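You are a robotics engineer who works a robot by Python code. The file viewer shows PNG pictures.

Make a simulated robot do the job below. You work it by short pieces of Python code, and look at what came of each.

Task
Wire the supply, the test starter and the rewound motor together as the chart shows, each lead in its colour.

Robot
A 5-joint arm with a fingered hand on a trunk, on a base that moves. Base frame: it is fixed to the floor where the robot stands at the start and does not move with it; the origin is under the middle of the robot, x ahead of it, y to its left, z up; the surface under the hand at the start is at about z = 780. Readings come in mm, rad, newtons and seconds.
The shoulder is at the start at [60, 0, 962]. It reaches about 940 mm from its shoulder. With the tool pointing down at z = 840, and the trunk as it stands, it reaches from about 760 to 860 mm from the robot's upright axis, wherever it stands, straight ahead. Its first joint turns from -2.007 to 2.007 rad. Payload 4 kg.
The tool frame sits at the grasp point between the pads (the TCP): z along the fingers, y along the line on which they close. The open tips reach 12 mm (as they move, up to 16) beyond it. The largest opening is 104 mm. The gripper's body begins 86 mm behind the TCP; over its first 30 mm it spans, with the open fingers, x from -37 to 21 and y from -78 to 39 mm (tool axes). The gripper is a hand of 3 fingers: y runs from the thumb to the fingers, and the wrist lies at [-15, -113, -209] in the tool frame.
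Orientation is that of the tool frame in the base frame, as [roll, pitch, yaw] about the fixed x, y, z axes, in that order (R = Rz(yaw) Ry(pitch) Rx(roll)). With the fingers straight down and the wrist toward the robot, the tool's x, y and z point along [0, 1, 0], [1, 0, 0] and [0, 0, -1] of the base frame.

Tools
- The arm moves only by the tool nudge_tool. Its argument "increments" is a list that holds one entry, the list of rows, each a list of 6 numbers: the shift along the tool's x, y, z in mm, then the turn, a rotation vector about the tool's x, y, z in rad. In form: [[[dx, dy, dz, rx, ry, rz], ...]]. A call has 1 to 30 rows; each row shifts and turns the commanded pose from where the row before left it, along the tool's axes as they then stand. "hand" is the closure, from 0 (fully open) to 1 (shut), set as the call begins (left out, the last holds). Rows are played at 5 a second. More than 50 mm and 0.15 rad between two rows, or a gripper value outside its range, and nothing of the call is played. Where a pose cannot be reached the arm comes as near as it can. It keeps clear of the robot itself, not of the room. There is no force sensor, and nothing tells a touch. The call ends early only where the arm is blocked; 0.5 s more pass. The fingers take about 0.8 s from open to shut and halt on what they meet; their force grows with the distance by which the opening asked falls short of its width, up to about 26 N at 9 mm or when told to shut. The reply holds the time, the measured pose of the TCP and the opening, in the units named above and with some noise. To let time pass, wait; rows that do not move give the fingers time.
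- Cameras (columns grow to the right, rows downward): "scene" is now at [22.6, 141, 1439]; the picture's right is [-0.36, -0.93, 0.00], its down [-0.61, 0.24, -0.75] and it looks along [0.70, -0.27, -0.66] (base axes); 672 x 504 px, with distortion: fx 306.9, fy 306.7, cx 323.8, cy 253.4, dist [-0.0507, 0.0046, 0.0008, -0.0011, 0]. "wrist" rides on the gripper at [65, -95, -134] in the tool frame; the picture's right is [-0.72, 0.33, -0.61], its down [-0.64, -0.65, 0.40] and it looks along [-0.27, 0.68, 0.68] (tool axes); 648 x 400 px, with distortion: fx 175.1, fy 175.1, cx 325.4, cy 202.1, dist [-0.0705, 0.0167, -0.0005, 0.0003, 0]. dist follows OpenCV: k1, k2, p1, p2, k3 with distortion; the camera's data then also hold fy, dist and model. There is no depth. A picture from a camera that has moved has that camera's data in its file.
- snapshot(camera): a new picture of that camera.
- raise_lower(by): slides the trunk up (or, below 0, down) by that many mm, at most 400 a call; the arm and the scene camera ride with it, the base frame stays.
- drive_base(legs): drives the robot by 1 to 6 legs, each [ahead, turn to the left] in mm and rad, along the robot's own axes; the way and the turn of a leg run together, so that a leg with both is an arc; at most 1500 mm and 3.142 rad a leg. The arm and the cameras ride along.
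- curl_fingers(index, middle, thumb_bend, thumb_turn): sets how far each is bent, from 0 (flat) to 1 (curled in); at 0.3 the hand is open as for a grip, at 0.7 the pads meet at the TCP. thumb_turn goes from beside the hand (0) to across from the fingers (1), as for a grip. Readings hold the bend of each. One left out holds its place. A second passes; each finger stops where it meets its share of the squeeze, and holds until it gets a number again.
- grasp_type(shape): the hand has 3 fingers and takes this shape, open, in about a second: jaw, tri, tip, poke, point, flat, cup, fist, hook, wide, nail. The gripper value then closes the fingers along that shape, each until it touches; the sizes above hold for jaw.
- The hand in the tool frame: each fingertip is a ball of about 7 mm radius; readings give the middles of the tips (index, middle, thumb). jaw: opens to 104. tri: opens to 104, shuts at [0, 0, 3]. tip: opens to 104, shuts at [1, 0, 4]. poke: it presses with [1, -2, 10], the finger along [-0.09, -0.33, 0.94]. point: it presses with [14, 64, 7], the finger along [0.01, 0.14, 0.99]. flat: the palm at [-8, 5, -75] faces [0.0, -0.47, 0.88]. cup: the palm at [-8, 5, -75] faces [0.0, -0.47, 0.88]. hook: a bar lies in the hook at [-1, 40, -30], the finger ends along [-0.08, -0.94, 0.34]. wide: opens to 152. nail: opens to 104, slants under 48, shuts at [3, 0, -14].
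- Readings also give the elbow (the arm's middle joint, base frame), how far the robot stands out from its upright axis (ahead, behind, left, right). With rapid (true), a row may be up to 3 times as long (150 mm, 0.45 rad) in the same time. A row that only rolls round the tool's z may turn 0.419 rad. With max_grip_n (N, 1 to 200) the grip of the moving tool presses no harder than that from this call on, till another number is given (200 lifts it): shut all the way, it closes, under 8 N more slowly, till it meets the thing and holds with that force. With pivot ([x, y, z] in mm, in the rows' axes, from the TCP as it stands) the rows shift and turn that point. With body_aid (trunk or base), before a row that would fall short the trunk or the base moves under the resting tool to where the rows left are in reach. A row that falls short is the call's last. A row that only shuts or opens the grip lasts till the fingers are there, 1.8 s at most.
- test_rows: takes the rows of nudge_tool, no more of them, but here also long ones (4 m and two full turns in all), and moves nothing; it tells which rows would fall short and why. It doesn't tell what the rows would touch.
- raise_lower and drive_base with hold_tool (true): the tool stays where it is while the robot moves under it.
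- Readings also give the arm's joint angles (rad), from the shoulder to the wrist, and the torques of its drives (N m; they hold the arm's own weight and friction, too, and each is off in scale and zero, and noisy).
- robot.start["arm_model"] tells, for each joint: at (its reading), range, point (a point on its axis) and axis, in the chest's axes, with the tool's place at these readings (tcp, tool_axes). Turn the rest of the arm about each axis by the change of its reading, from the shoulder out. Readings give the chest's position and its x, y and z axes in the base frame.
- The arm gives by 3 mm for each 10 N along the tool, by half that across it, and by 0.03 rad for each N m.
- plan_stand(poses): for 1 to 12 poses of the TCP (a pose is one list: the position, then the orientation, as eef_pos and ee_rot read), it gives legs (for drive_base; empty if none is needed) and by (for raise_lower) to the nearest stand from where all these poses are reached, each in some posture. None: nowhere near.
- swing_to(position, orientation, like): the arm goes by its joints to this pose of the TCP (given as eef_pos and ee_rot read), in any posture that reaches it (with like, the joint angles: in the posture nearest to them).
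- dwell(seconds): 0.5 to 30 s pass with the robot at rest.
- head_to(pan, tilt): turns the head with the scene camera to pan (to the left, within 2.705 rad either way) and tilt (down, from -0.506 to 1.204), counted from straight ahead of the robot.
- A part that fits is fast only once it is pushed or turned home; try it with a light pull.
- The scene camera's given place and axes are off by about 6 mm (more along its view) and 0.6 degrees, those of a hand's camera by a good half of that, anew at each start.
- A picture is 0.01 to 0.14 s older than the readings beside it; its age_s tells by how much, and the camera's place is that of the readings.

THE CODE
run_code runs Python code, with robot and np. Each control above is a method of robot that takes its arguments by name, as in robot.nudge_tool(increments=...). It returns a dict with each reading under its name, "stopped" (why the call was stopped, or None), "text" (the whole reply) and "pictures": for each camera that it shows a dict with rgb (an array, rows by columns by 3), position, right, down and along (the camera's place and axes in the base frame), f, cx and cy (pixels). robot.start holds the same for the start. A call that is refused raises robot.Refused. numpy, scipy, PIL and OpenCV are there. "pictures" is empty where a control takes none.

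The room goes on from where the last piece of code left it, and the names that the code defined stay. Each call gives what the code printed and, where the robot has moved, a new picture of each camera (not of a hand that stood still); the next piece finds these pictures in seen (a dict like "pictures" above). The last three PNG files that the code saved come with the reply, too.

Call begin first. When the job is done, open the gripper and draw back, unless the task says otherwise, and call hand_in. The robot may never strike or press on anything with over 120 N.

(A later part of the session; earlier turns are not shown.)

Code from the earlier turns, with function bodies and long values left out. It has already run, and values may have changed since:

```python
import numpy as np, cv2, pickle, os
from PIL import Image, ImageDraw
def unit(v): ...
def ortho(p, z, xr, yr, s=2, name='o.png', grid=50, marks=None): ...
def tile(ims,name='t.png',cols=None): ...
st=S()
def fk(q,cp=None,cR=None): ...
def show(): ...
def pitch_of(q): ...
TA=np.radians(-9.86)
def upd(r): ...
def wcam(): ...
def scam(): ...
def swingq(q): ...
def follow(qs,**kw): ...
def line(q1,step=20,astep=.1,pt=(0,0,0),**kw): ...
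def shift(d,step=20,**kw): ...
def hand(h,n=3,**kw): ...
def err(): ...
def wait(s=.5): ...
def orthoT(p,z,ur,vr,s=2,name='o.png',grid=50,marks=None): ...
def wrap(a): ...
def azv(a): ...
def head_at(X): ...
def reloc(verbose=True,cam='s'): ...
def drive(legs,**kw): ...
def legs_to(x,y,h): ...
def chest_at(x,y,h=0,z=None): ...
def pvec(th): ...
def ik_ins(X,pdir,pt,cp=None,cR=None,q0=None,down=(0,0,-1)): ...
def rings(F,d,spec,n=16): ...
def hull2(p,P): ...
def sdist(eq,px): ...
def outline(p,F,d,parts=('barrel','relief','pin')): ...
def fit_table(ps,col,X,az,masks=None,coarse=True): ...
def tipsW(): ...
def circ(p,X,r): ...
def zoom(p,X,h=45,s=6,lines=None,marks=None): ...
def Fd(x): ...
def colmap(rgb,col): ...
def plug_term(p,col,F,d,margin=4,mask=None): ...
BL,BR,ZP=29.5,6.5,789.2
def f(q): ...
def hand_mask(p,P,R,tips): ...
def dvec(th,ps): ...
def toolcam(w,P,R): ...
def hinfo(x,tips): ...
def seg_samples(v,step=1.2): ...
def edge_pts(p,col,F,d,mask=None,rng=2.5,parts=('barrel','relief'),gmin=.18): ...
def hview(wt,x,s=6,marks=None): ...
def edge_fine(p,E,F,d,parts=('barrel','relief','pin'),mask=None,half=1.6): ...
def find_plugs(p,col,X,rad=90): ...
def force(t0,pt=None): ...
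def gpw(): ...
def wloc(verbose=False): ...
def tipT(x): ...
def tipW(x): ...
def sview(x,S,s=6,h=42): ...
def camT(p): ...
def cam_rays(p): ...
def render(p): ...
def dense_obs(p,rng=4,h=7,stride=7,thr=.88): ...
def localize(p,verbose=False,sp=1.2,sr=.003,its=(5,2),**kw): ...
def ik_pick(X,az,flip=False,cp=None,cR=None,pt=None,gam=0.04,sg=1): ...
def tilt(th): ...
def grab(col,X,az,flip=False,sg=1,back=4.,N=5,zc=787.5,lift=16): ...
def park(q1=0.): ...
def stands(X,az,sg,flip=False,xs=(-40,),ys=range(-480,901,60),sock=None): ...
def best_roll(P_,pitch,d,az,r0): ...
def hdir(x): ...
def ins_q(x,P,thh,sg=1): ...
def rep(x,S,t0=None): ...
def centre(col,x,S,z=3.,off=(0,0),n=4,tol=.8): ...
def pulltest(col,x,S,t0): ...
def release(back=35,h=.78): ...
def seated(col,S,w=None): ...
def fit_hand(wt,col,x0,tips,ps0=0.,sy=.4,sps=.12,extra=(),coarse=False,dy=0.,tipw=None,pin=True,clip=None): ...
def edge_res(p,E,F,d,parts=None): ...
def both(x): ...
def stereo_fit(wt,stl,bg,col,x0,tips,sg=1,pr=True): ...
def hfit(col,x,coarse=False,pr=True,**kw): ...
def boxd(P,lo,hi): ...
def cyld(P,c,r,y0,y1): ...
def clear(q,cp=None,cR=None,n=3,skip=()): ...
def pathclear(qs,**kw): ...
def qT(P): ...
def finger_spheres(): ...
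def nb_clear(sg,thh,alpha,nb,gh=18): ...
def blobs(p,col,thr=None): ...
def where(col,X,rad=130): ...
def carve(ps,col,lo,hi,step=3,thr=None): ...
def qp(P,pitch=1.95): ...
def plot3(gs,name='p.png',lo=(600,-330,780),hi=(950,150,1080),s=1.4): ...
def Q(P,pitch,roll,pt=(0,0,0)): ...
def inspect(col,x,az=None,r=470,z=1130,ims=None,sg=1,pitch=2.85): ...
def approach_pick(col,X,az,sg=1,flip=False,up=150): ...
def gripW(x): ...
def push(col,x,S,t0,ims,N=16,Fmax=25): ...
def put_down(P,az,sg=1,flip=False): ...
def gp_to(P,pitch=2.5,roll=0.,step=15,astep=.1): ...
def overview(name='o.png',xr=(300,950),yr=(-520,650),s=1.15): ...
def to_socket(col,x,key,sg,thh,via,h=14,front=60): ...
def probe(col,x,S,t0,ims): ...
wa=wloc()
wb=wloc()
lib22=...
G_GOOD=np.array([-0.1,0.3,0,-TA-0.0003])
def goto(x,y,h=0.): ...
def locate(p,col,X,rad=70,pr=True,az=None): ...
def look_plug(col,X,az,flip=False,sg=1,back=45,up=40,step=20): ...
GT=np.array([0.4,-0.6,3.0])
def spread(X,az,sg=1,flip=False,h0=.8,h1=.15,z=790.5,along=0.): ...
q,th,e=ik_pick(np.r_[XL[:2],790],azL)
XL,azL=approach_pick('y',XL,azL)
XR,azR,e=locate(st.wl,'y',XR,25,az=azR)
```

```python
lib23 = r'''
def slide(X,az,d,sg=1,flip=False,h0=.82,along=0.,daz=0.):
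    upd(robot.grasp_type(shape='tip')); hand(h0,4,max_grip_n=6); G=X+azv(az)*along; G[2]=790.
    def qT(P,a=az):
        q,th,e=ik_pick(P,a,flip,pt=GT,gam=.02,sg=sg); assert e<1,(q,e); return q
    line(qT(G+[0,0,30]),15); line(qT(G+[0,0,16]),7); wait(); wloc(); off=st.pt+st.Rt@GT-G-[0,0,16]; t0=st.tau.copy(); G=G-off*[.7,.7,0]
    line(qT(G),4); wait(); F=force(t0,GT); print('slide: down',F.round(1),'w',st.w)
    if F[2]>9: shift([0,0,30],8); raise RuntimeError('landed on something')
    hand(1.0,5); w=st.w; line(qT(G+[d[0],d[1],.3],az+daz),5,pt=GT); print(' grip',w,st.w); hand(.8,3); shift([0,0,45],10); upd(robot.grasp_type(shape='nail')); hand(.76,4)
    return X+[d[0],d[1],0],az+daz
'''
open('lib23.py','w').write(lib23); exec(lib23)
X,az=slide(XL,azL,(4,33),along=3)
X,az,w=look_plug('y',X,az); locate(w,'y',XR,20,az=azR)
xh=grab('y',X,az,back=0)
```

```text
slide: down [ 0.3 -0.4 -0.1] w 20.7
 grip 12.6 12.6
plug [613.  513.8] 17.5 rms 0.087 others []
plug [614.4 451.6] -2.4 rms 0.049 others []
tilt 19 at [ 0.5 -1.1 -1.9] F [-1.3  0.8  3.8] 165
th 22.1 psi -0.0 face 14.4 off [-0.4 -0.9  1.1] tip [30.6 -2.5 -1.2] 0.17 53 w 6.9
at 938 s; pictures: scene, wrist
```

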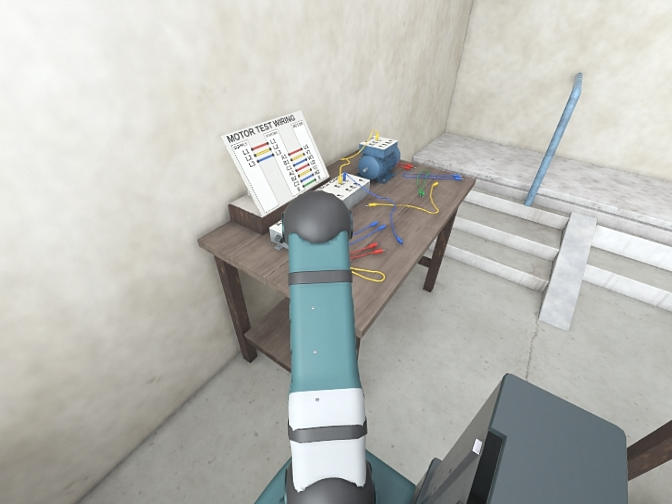

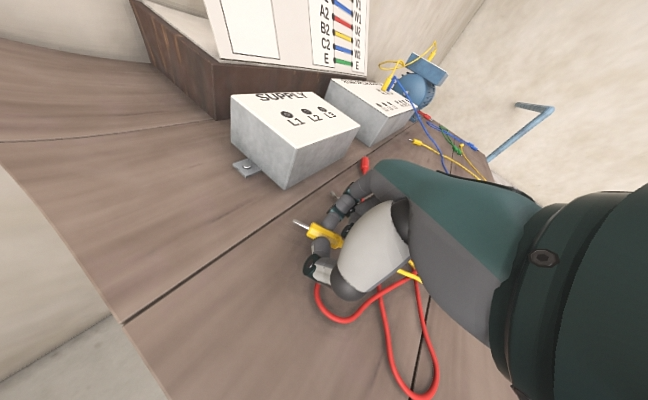

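```python
hand(1.0,2,max_grip_n=8); shift([-30,5,90],12)
gp_to([450,540,950],2.5,0.2,12); gp_to([370,590,880],2.5,0,12); wait(); wa=wloc()
put_down([405,535],np.radians(55)); shift([0,20,110],20); wait(); w=wloc(); park(1.5); head_at([500,450,790]); s=overview(xr=(280,720),yr=(150,680),s=1.8)
```

```text
down [ 0.8 -1.3 -1.1]
at 961 s; pictures: scene, wrist, o.png
```

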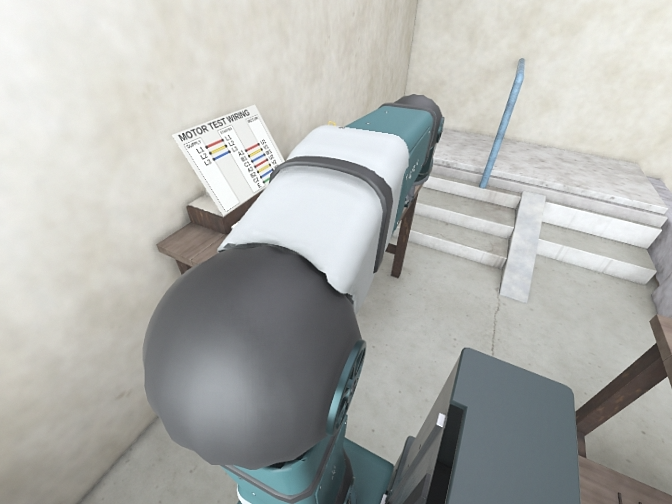

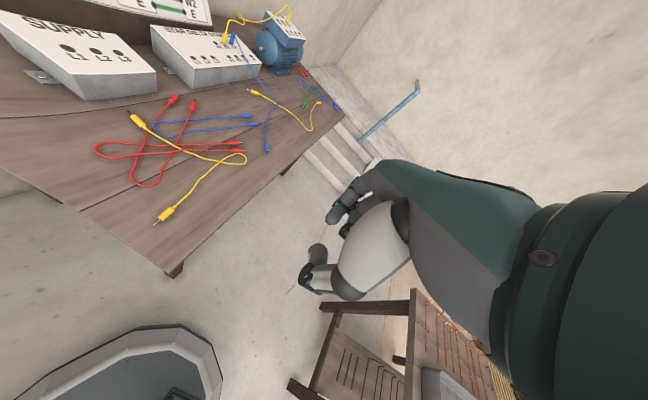

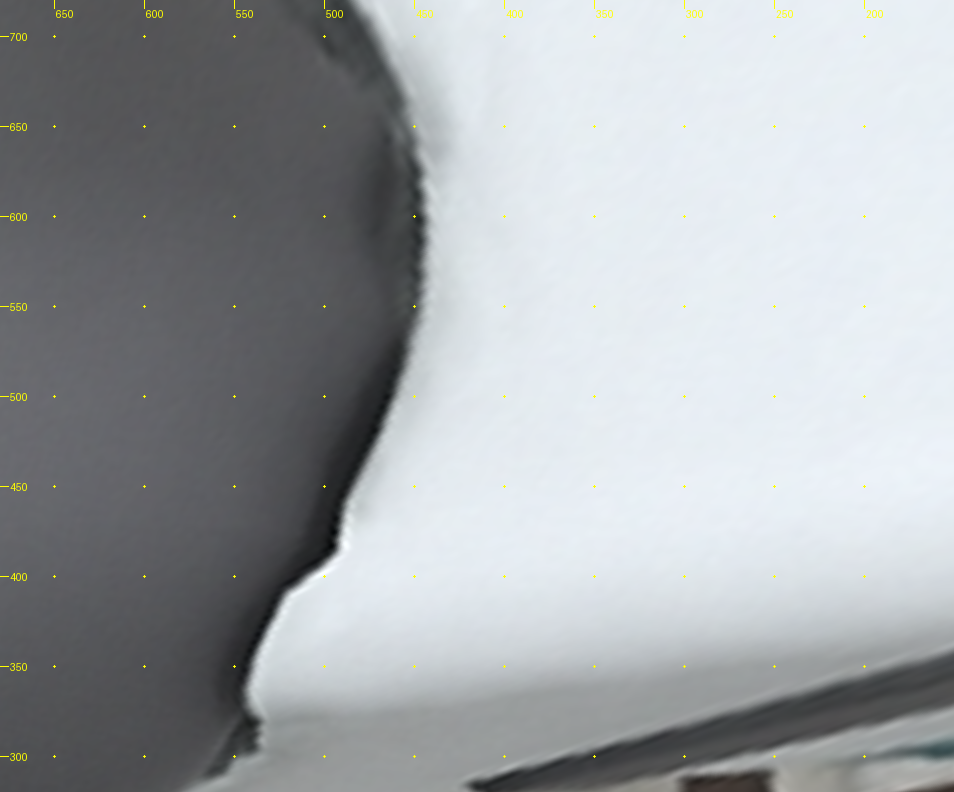

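```python
park(0.); drive(legs_to(-40,1010,-np.pi/2)); drive(legs_to(-40,290,0)); show()
swingq(Q([520,260,930],2.8,0)); wait(); w=wloc(True); ortho(w,786,(310,690),(180,640),2.4,'o.png')
```

```text
t 977.9 p [ 462.562  314.718 1104.6  ] rpy [-3.137 -0.002  1.594] q [ 0.    -0.201  1.854  0.848  0.002] w 25.1 base [-34.895 288.596   0.026] cz 965.5 stopped None
loc n [427  81  26   0] res 0.09 dpos [ 0.  -1.3  1.2] drot [-1.7  2.7 -1. ]
at 980 s; pictures: scene, wrist, o.png
```

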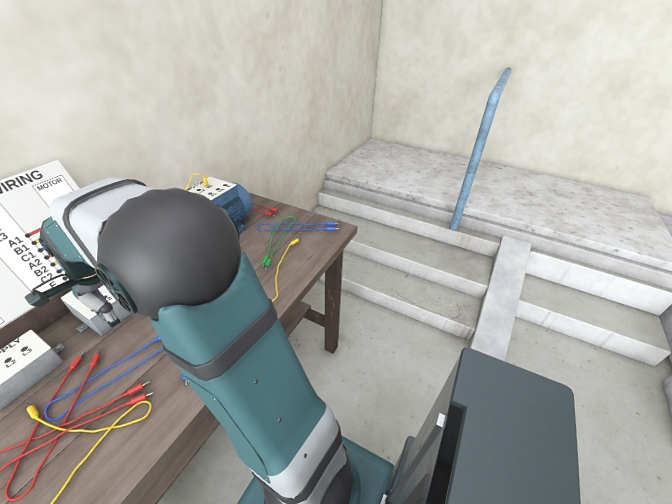

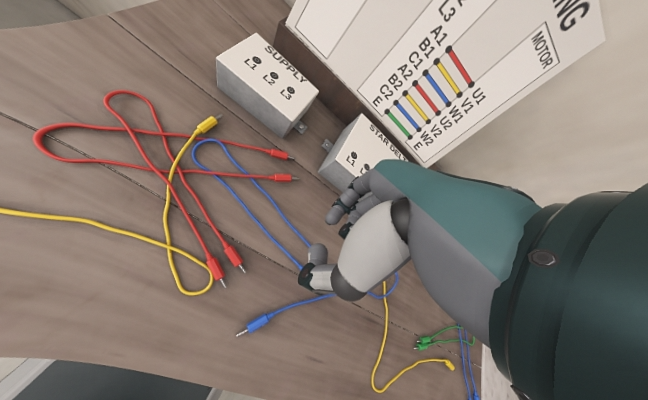

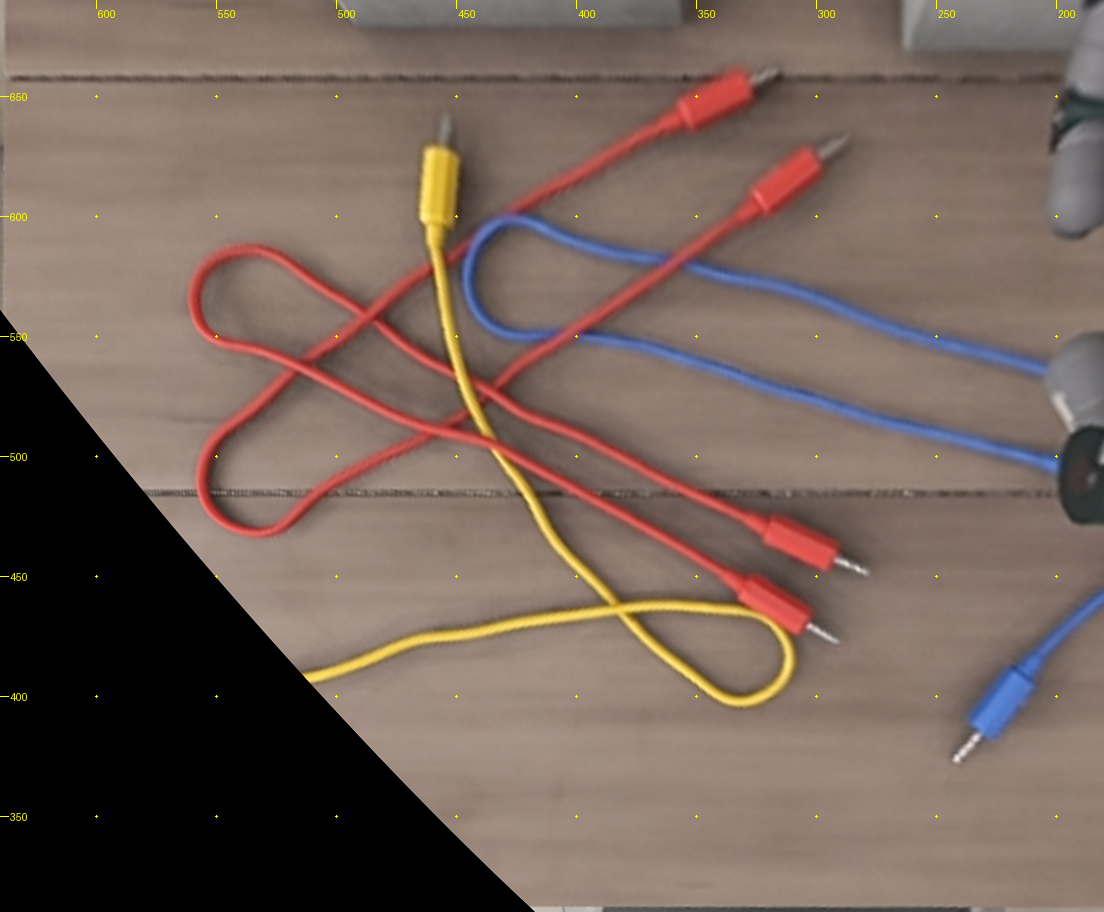

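```python
lib24 = r'''
def rake(pts,z=789.3,pitch=2.7,roll=0.,end=True,step=6):
    if st.r['shape']!='poke': upd(robot.grasp_type(shape='poke'))
    pt=st.tips[0].copy(); pt=np.array([1.6,.3,3.4]) if np.linalg.norm(pt-[1.6,.3,3.4])<3 else pt
    q=lambda P,zz:Q([P[0],P[1],zz],pitch,roll,pt)
    line(q(pts[0],z+35),20,pt=pt); line(q(pts[0],z+10),8,pt=pt); wait(); t0=st.tau.copy(); line(q(pts[0],z),4,pt=pt); wait(); F=force(t0,pt); print('rake down',F.round(1),pt)
    if F[2]>10: shift([0,0,30],8); raise RuntimeError('landed on something')
    for P in pts[1:]: line(q(P,z),step,pt=pt)
    back=unit(np.array(pts[-2],float)-pts[-1])*4; shift([back[0],back[1],8],8); shift([0,0,45],12)
    if end: upd(robot.grasp_type(shape='nail')); hand(.76,4)
'''
open('lib24.py','w').write(lib24); exec(lib24)
rake([(451,358),(395,362)]); line(Q([480,260,880],2.7,0)); wait(); w=wloc(); ortho(w,786,(310,560),(180,560),2.4,'o.png')
```

```text
rake down [ 0.6 -0.2 -0.9] [1.7 5.1 5.3]
at 999 s; pictures: scene, wrist, o.png
```

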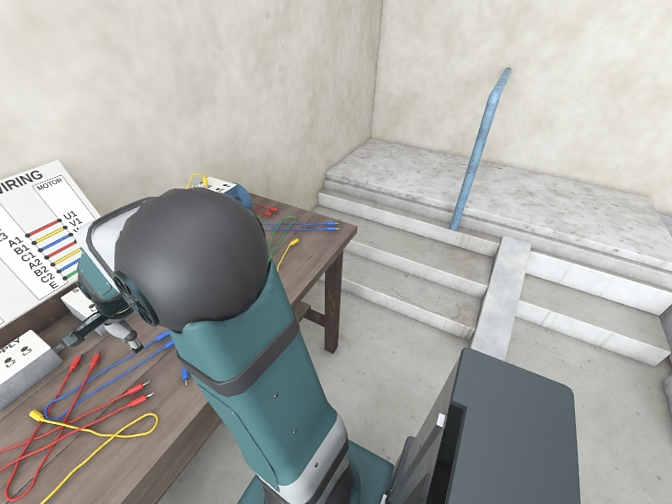

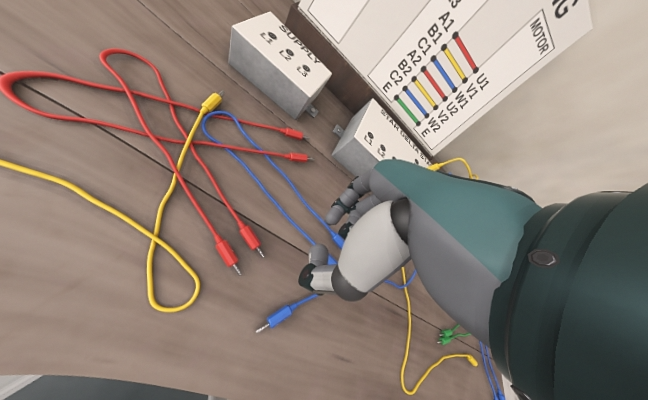

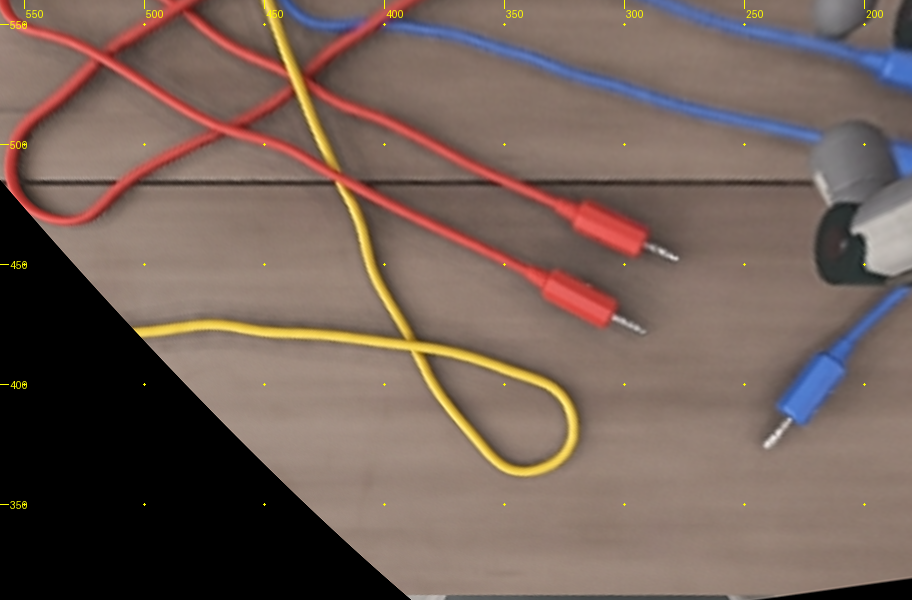

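```python
import inspect as _insp, os
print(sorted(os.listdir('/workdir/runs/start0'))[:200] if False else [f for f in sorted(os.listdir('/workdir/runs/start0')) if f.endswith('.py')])
import re
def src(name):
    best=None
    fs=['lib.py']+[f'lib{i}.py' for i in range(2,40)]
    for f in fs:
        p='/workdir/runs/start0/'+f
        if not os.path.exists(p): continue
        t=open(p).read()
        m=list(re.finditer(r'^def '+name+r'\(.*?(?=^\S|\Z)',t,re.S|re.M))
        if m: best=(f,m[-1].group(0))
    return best
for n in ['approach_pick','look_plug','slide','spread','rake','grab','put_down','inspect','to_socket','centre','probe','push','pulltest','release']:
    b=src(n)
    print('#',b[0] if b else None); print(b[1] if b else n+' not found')
```

```text
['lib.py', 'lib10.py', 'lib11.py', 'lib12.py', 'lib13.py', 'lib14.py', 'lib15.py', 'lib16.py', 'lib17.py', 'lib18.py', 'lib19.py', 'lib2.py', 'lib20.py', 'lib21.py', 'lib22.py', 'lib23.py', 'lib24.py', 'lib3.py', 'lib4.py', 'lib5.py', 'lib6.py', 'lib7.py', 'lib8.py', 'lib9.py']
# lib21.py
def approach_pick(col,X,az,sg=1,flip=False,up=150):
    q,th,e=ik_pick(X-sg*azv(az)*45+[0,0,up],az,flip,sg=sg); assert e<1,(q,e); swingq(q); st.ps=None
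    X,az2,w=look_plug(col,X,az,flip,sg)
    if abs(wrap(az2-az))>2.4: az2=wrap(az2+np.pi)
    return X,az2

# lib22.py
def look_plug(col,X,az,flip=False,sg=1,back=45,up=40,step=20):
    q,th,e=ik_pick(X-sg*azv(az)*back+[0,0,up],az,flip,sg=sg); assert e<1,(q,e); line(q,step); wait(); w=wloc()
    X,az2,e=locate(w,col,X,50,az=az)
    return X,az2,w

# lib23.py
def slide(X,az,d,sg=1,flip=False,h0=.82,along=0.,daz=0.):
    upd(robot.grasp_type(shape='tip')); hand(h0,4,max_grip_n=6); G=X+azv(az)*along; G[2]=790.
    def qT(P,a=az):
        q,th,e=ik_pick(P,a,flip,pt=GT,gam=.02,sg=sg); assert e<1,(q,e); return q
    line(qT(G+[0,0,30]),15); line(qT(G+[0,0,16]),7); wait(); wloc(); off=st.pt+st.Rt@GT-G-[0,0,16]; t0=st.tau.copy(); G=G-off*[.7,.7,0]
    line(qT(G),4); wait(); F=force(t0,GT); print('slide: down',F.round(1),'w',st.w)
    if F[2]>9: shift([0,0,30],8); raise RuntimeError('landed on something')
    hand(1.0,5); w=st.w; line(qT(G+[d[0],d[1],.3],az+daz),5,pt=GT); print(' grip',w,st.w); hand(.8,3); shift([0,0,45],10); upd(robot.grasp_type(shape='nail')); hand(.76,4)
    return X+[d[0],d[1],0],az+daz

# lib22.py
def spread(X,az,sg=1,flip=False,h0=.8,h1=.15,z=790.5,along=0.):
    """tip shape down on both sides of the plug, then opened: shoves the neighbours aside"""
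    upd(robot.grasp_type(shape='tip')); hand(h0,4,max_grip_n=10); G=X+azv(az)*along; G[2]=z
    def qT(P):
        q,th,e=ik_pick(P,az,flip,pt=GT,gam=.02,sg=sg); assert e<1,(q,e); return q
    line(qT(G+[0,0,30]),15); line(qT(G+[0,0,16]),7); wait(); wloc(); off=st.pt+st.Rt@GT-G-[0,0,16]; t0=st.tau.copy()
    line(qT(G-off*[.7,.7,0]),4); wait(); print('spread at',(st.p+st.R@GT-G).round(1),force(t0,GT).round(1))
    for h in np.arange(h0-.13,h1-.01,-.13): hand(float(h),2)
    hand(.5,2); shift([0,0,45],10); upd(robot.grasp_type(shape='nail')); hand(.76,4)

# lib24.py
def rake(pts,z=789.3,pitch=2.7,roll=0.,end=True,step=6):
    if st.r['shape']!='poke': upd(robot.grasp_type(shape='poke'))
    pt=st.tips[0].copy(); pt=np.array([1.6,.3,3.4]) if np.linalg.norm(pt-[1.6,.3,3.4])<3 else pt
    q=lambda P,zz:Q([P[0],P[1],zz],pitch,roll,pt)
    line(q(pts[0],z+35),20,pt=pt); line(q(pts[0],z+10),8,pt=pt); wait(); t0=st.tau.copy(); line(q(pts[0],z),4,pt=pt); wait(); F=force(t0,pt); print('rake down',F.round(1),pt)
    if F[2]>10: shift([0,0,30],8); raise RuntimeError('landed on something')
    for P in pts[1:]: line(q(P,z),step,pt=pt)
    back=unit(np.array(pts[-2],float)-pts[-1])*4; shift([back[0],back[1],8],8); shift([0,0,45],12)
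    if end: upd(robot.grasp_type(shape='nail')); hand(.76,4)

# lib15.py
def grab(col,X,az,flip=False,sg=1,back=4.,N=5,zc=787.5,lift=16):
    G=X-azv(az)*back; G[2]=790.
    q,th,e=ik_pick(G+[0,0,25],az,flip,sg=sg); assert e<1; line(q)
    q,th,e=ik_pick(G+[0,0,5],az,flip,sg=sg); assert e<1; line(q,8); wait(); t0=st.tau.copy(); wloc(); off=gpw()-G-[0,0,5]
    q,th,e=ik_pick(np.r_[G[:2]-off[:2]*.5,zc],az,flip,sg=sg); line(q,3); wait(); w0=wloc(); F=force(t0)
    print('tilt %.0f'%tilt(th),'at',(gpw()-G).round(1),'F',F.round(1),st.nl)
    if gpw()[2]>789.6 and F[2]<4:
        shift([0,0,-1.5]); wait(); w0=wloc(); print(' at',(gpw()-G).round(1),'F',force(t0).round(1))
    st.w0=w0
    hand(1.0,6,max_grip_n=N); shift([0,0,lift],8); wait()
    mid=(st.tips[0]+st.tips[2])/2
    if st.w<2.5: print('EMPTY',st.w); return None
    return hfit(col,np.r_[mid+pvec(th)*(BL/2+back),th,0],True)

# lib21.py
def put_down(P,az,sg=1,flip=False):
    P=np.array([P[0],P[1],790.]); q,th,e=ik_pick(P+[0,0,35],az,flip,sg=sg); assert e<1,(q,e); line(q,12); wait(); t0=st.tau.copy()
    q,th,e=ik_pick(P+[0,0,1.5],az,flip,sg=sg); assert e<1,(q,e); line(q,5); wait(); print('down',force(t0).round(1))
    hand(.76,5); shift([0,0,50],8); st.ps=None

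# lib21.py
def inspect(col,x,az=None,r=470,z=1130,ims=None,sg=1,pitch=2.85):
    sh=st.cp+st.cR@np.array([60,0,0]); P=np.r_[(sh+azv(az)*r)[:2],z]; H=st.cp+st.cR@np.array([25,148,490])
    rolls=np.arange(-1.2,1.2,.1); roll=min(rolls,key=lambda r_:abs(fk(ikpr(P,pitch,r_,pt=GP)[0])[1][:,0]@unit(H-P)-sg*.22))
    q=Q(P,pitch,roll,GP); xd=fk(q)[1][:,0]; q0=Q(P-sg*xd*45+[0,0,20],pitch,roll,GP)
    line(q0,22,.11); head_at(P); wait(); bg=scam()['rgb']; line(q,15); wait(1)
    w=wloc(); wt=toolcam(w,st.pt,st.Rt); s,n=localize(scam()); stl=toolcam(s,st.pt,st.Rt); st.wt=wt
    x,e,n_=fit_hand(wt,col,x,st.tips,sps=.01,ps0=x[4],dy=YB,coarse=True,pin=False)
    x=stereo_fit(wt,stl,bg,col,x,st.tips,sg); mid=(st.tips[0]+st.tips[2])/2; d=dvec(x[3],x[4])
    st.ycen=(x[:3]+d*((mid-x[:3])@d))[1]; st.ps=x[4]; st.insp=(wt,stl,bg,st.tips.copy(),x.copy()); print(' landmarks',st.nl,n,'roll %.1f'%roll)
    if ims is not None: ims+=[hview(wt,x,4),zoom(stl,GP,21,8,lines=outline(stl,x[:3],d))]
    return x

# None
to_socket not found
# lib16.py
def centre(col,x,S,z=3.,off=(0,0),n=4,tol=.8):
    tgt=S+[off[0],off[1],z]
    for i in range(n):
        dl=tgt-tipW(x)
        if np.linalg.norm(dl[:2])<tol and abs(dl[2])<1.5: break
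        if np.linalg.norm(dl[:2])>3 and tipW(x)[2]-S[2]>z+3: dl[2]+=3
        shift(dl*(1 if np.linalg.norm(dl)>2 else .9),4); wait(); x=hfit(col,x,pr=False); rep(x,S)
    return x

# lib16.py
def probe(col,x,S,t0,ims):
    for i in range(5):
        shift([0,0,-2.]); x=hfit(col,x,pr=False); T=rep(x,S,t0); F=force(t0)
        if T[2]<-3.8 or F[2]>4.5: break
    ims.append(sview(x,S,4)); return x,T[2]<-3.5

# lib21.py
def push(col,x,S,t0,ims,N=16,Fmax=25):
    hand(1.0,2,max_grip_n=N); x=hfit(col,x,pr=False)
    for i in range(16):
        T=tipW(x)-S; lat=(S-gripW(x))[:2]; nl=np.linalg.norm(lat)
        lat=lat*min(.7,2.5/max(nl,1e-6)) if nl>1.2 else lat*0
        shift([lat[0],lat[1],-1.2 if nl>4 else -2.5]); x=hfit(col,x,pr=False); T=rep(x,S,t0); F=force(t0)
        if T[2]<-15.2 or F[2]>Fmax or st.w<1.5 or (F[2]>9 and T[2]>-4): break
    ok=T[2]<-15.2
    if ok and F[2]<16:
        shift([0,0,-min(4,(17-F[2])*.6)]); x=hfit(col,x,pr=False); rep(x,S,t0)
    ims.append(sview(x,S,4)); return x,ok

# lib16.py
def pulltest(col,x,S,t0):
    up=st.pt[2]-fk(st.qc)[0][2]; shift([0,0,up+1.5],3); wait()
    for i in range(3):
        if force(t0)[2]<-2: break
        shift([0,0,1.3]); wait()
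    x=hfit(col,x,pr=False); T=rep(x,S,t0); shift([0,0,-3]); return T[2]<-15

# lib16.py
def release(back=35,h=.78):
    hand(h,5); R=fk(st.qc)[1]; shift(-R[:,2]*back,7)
at 999 s; pictures: none, as the robot has not moved
```

```python
w=wloc(); a=ortho(w,786,(330,680),(150,620),2,None)
Image.fromarray(w['rgb']).resize((1296,800),Image.BICUBIC).save('w.png'); a.save('a.png')
head_at([500,330,790]); wait(); sc=overview('o.png',(300,900),(-150,650),1.5)
```

```text
at 1001 s; pictures: scene, wrist, w.png, a.png, o.png
```

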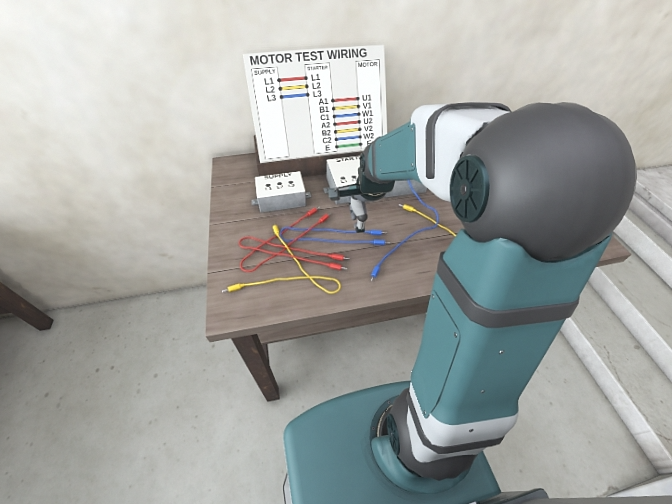

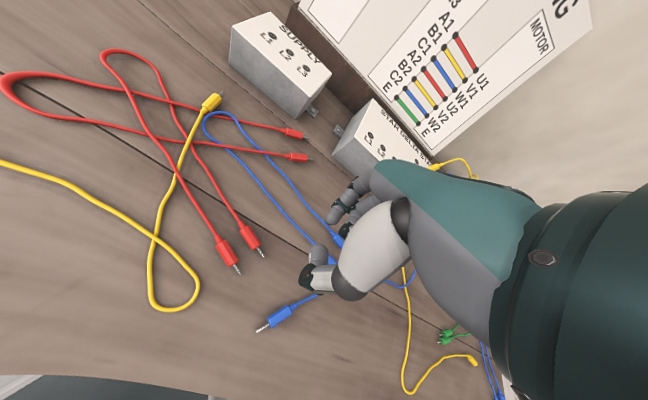

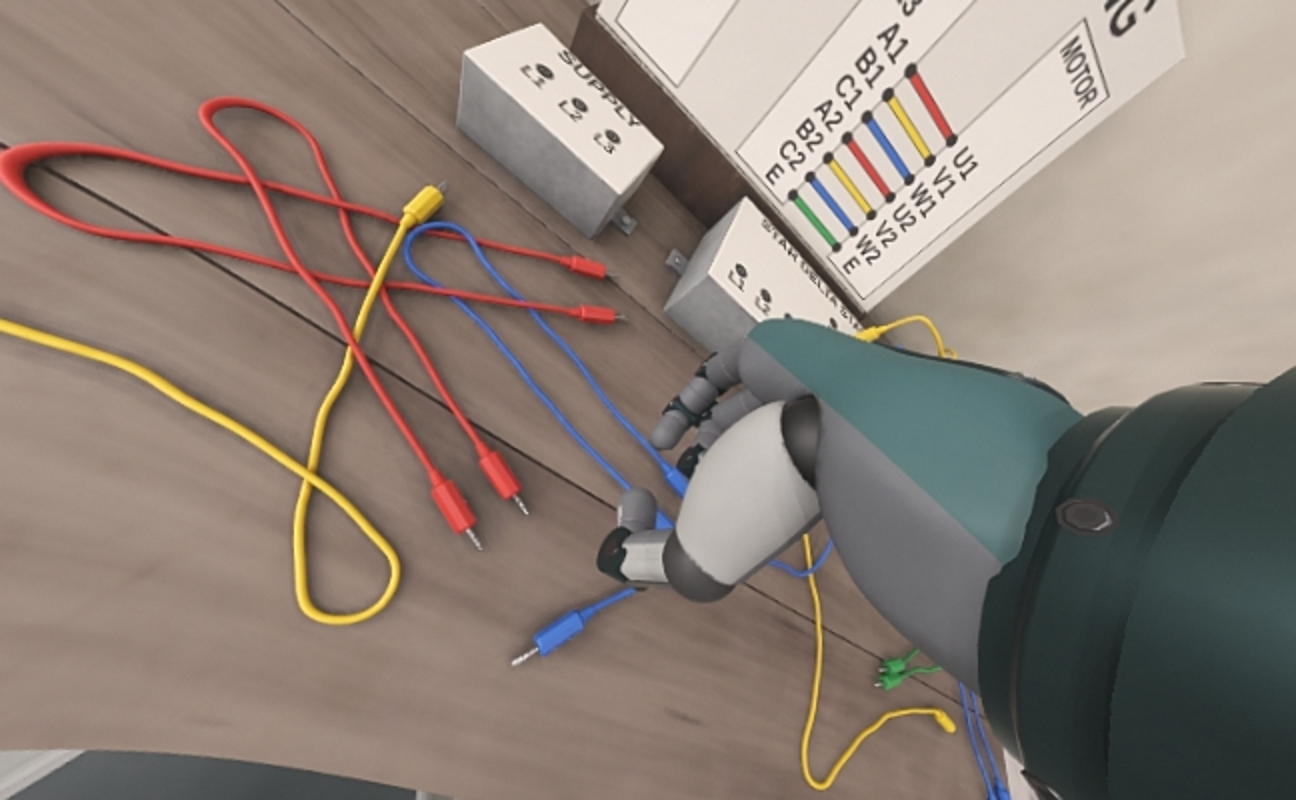

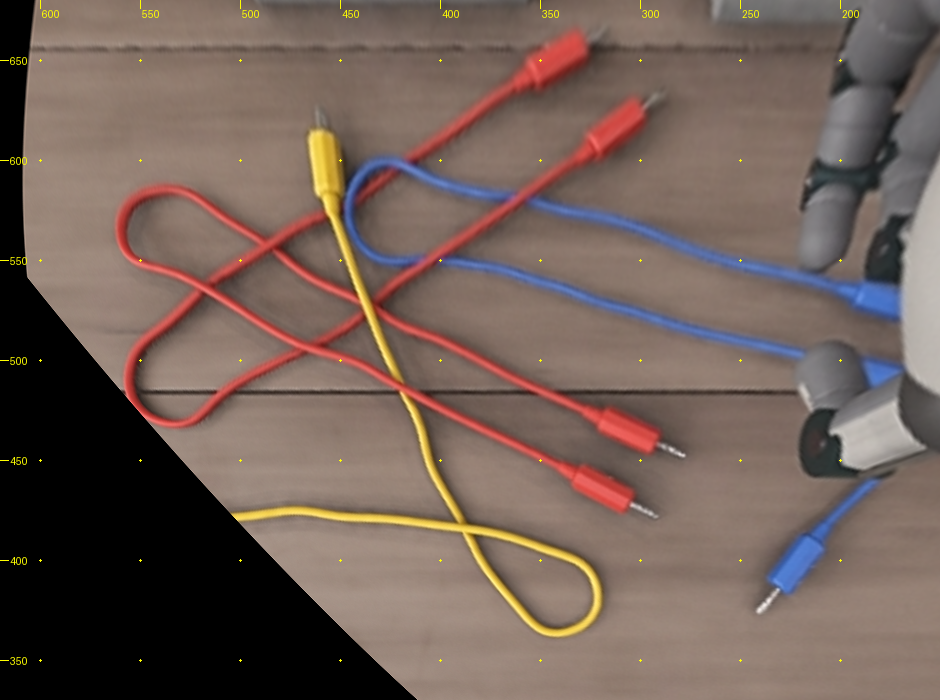

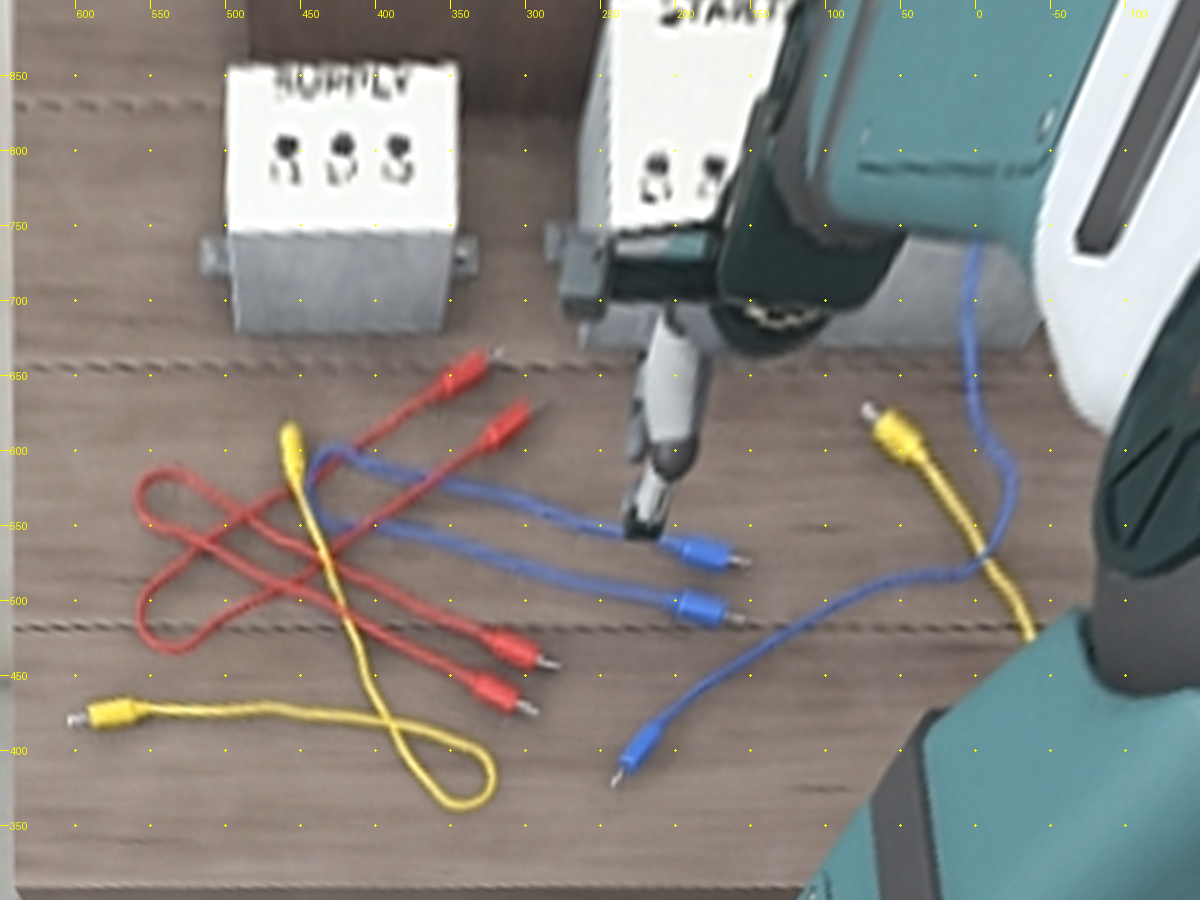

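```python
X=np.array([436.,319,ZP]); azf=np.radians(62)
q,th,e=ik_pick(X+[0,0,50]-azv(azf)*45,azf,False,sg=1); print(q.round(2),tilt(th),e)
line(q,20); wait(); w=wloc()
X,az,e=locate(w,'r',X,25,az=np.radians(-118))
Xf,azf2,e=locate(w,'r',np.array([465.,306,ZP]),25,az=np.radians(-118))
a=ortho(w,ZP,(350,560),(220,430),4,'a.png',marks=[X,Xf])
stands(X,az,1,True,xs=(-60,-35,0),ys=range(200,420,40))
```

```text
[ 0.13  0.03  2.55 -0.14  0.47] 17.060997574005558 17.029144385446422
plug [436.1 319.3] -117.8 rms 0.042 others []
plug [464.6 306.6] -115.1 rms 0.044 others []
(-60,280) tilt 37 q [-0.16  1.    1.22  1.83 -2.28]
(-60,320) tilt 29 q [-0.07  0.93  1.31  1.74 -2.42]
(-60,360) tilt 23 q [ 0.02  0.88  1.36  1.68 -2.55]
(-60,400) tilt 18 q [ 0.12  0.86  1.38  1.64 -2.68]
(-35,280) tilt 37 q [-0.17  0.94  1.35  1.77 -2.27]
(-35,320) tilt 30 q [-0.08  0.86  1.44  1.68 -2.41]
(-35,360) tilt 23 q [ 0.03  0.82  1.49  1.62 -2.55]
(-35,400) tilt 17 q [ 0.13  0.79  1.51  1.58 -2.69]
(0,280) tilt 39 q [-0.19  0.86  1.51  1.7  -2.24]
(0,320) tilt 30 q [-0.08  0.78  1.6   1.6  -2.4 ]
(0,360) tilt 23 q [ 0.03  0.73  1.65  1.54 -2.56]
(0,400) tilt 17 q [ 0.14  0.71  1.67  1.5  -2.7 ]
at 1003 s; pictures: scene, wrist, a.png
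```

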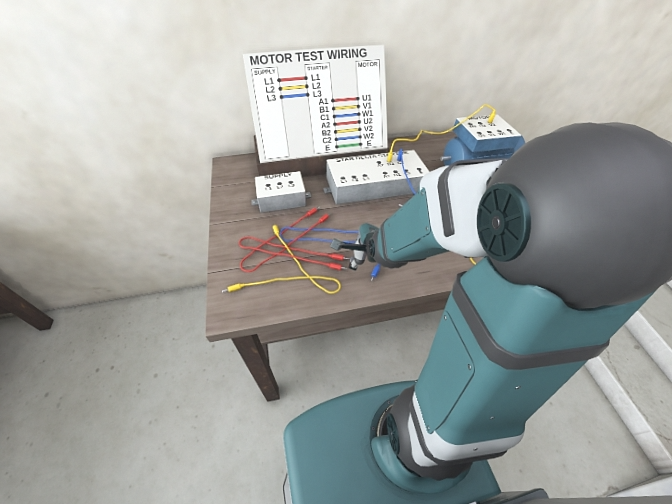

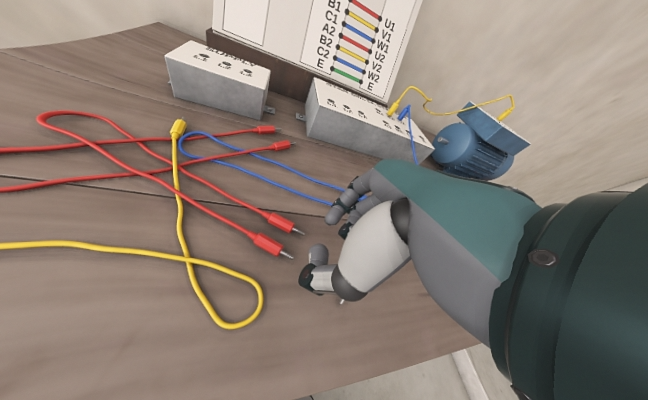

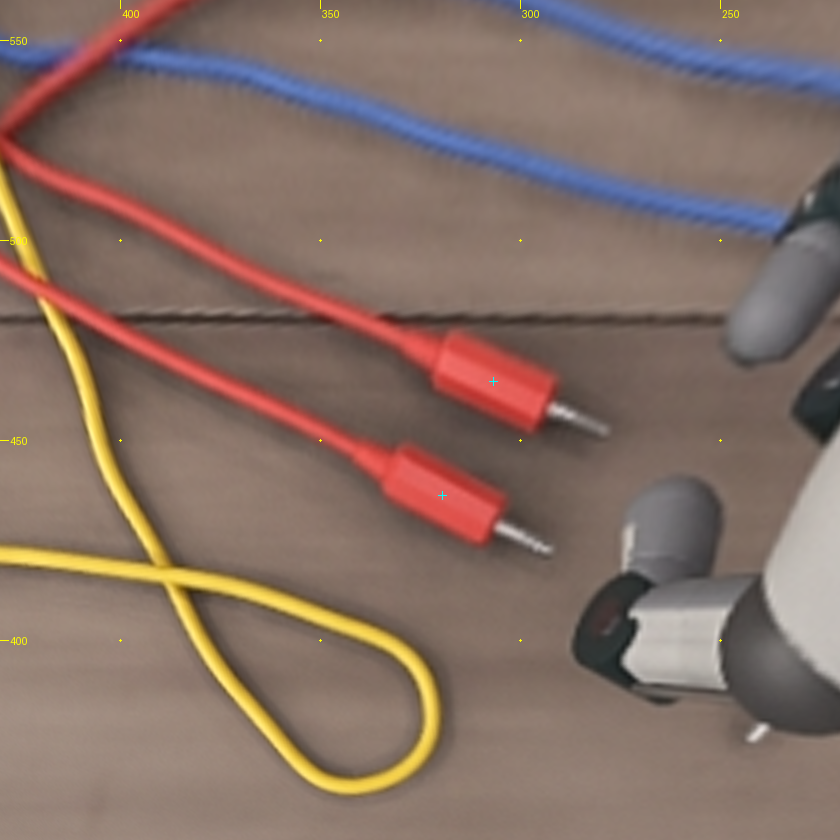

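```python
shift([0,0,120],25); gp_to([520,280,1080],2.5,0,25,.12); goto(-40,360,0)
X,az=approach_pick('r',X,az,1,True)
spread(X,az,1,True)
X,az,w=look_plug('r',X,az,True,1)
a=ortho(w,ZP,(350,560),(220,430),4,'a.png',marks=[X])
```

```text
base [-45.666 358.28    0.027]
Traceback (most recent call last):
  File "code116", line 2, in <module>
    X,az=approach_pick('r',X,az,1,True)
         ~~~~~~~~~~~~~^^^^^^^^^^^^^^^^^
AssertionError: (array([-0.042,  0.701,  1.257,  1.987, -2.445]), np.float64(7.451166422377504))
at 1015 s; pictures: scene, wrist
```

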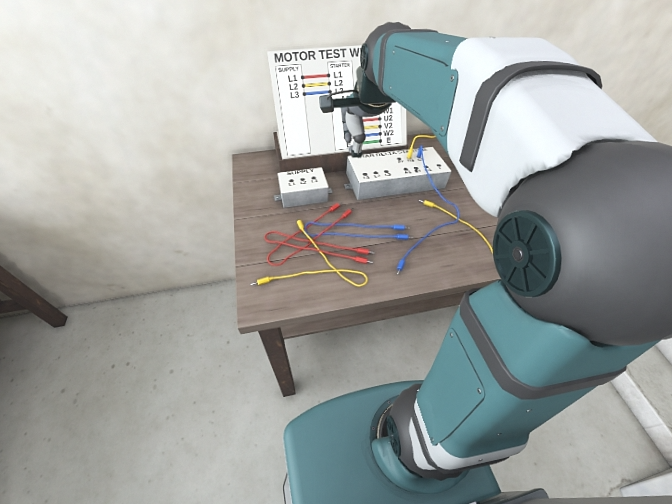

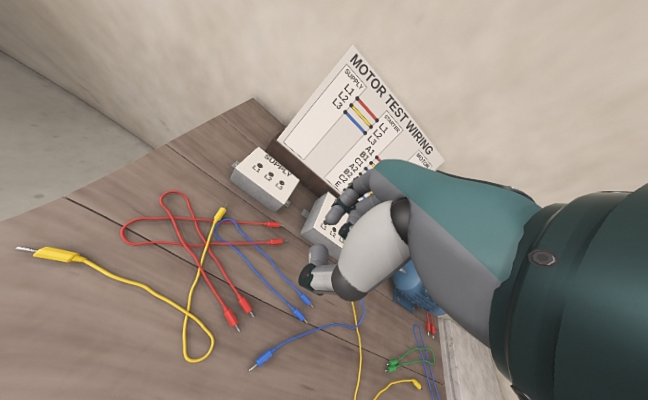

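```python
for up in (130,110,90):
    q,th,e=ik_pick(X-azv(az)*45+[0,0,up],az,True,sg=1); print(up,q.round(2),e)
    if e<1: break
X,az=approach_pick('r',X,az,1,True,up=up)
spread(X,az,1,True)
X,az,w=look_plug('r',X,az,True,1)
a=ortho(w,ZP,(350,560),(220,430),4,'a.png',marks=[X])
```

```text
130 [-0.05  0.75  1.24  1.99 -2.43] 0.0002534677453225245
plug [438.  319.6] -117.5 rms 0.062 others [([465.0, 306.0], -120)]
spread at [ 0.1 -0.2  0.3] [0.3 0.4 1.1]
plug [437.3 320.9] -117.6 rms 0.071 others []
at 1042 s; pictures: scene, wrist, a.png
```

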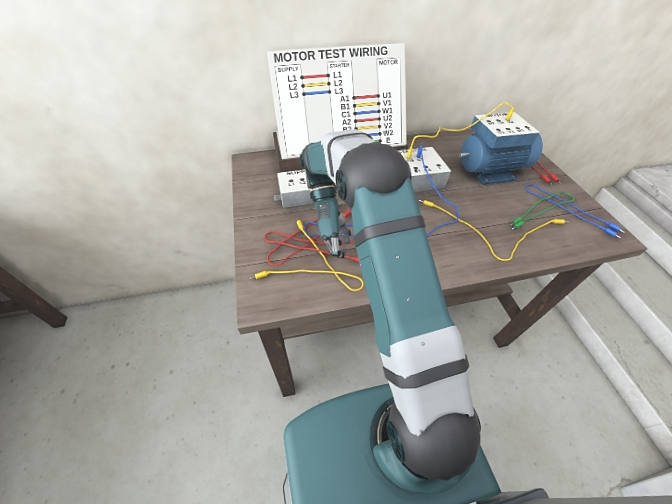

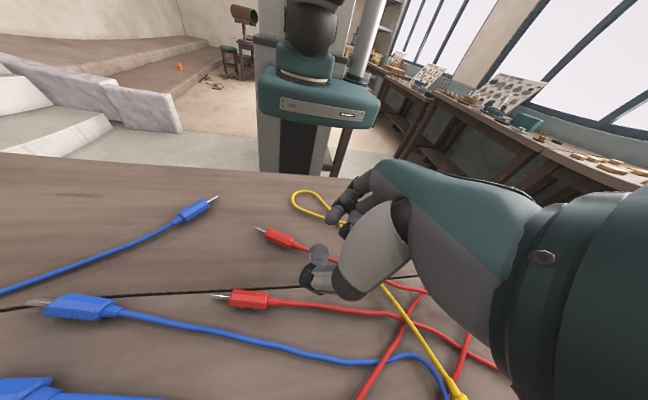

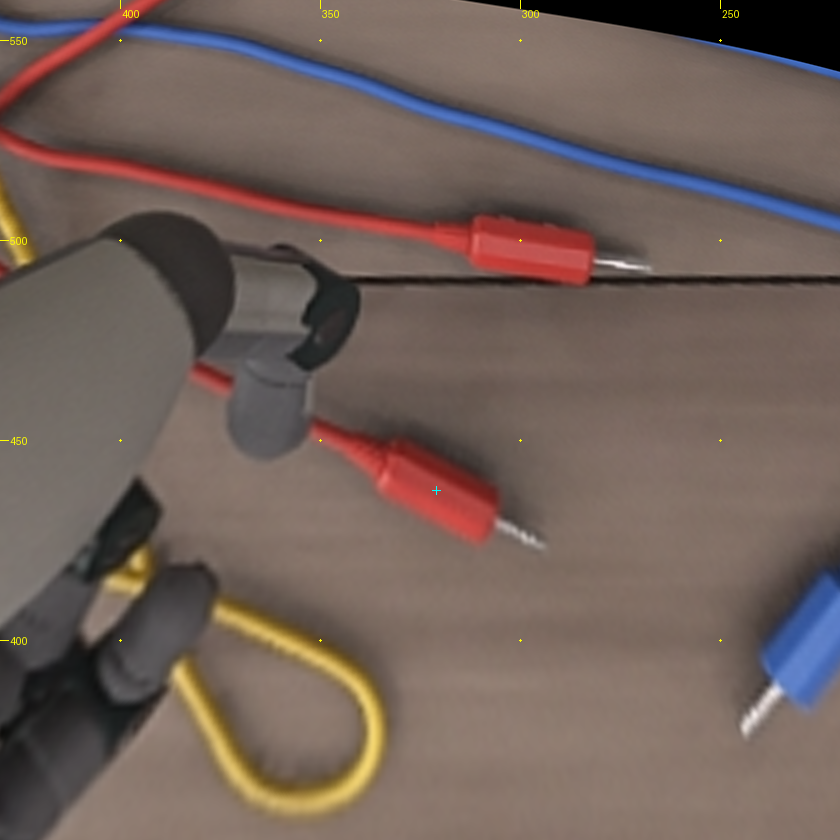

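```python
xh=grab('r',X,az,True,1,back=4)
if xh is not None:
    hand(1.0,2,max_grip_n=10); shift([0,0,50],12); wait(); xh=hfit('r',xh)
    tile([hview(st.wt,xh,6)],'t.png')
```

```text
tilt 23 at [ 0.8  0.1 -1.5] F [0.  0.4 3.7] None
th 26.5 psi -0.0 face 19.4 off [ 0.4 -0.9 -0.8] tip [35.2 -3.   1.2] 0.22 65 w 7.2
th 27.0 psi -0.0 face 18.9 off [-0.  -0.9  0. ] tip [34.9 -2.6  2.1] 0.13 66 w 7.1
at 1052 s; pictures: scene, wrist, t.png
```

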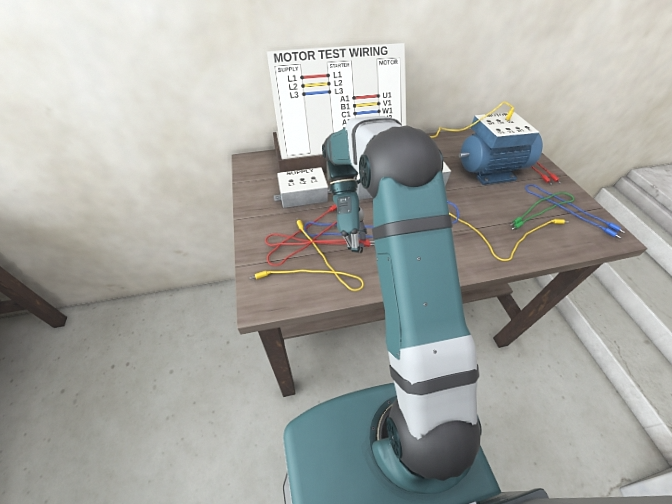

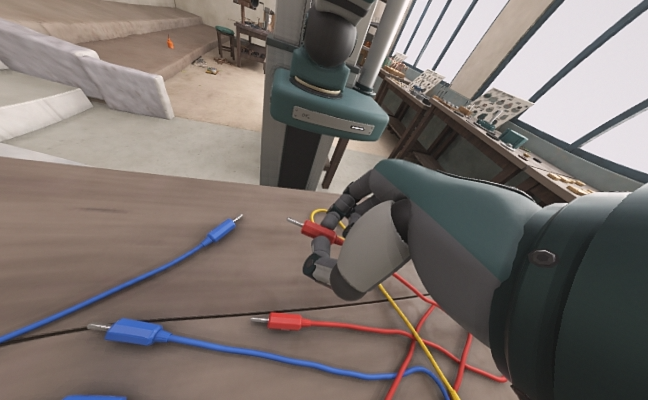

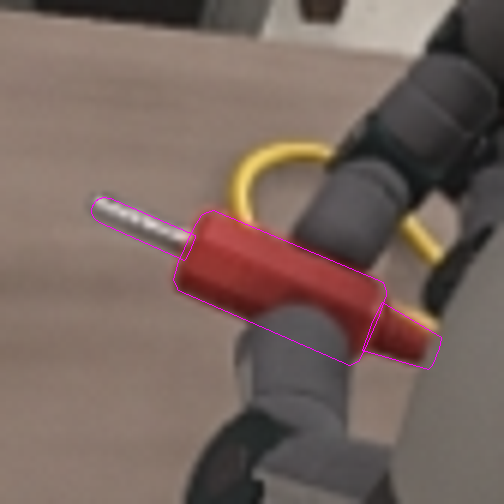

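```python
print(st.qc.round(2),pitch_of(st.qc))
gp_to([470,420,920],3.5,-2.2,15,.1)
gp_to([520,540,980],2.9,-1.0,15,.1)
gp_to([560,640,980],2.5,0,15,.1)
head_at([520,500,790]); wait(); print(st.w)
sc=scam(); a=zoom(sc,np.array([520,480,800.]),110,4); a.save('a.png')
```

```text
[ 0.04  0.74  1.42  1.76 -2.55] 3.9247436867729197
7.1
at 1064 s; pictures: scene, wrist, a.png
```

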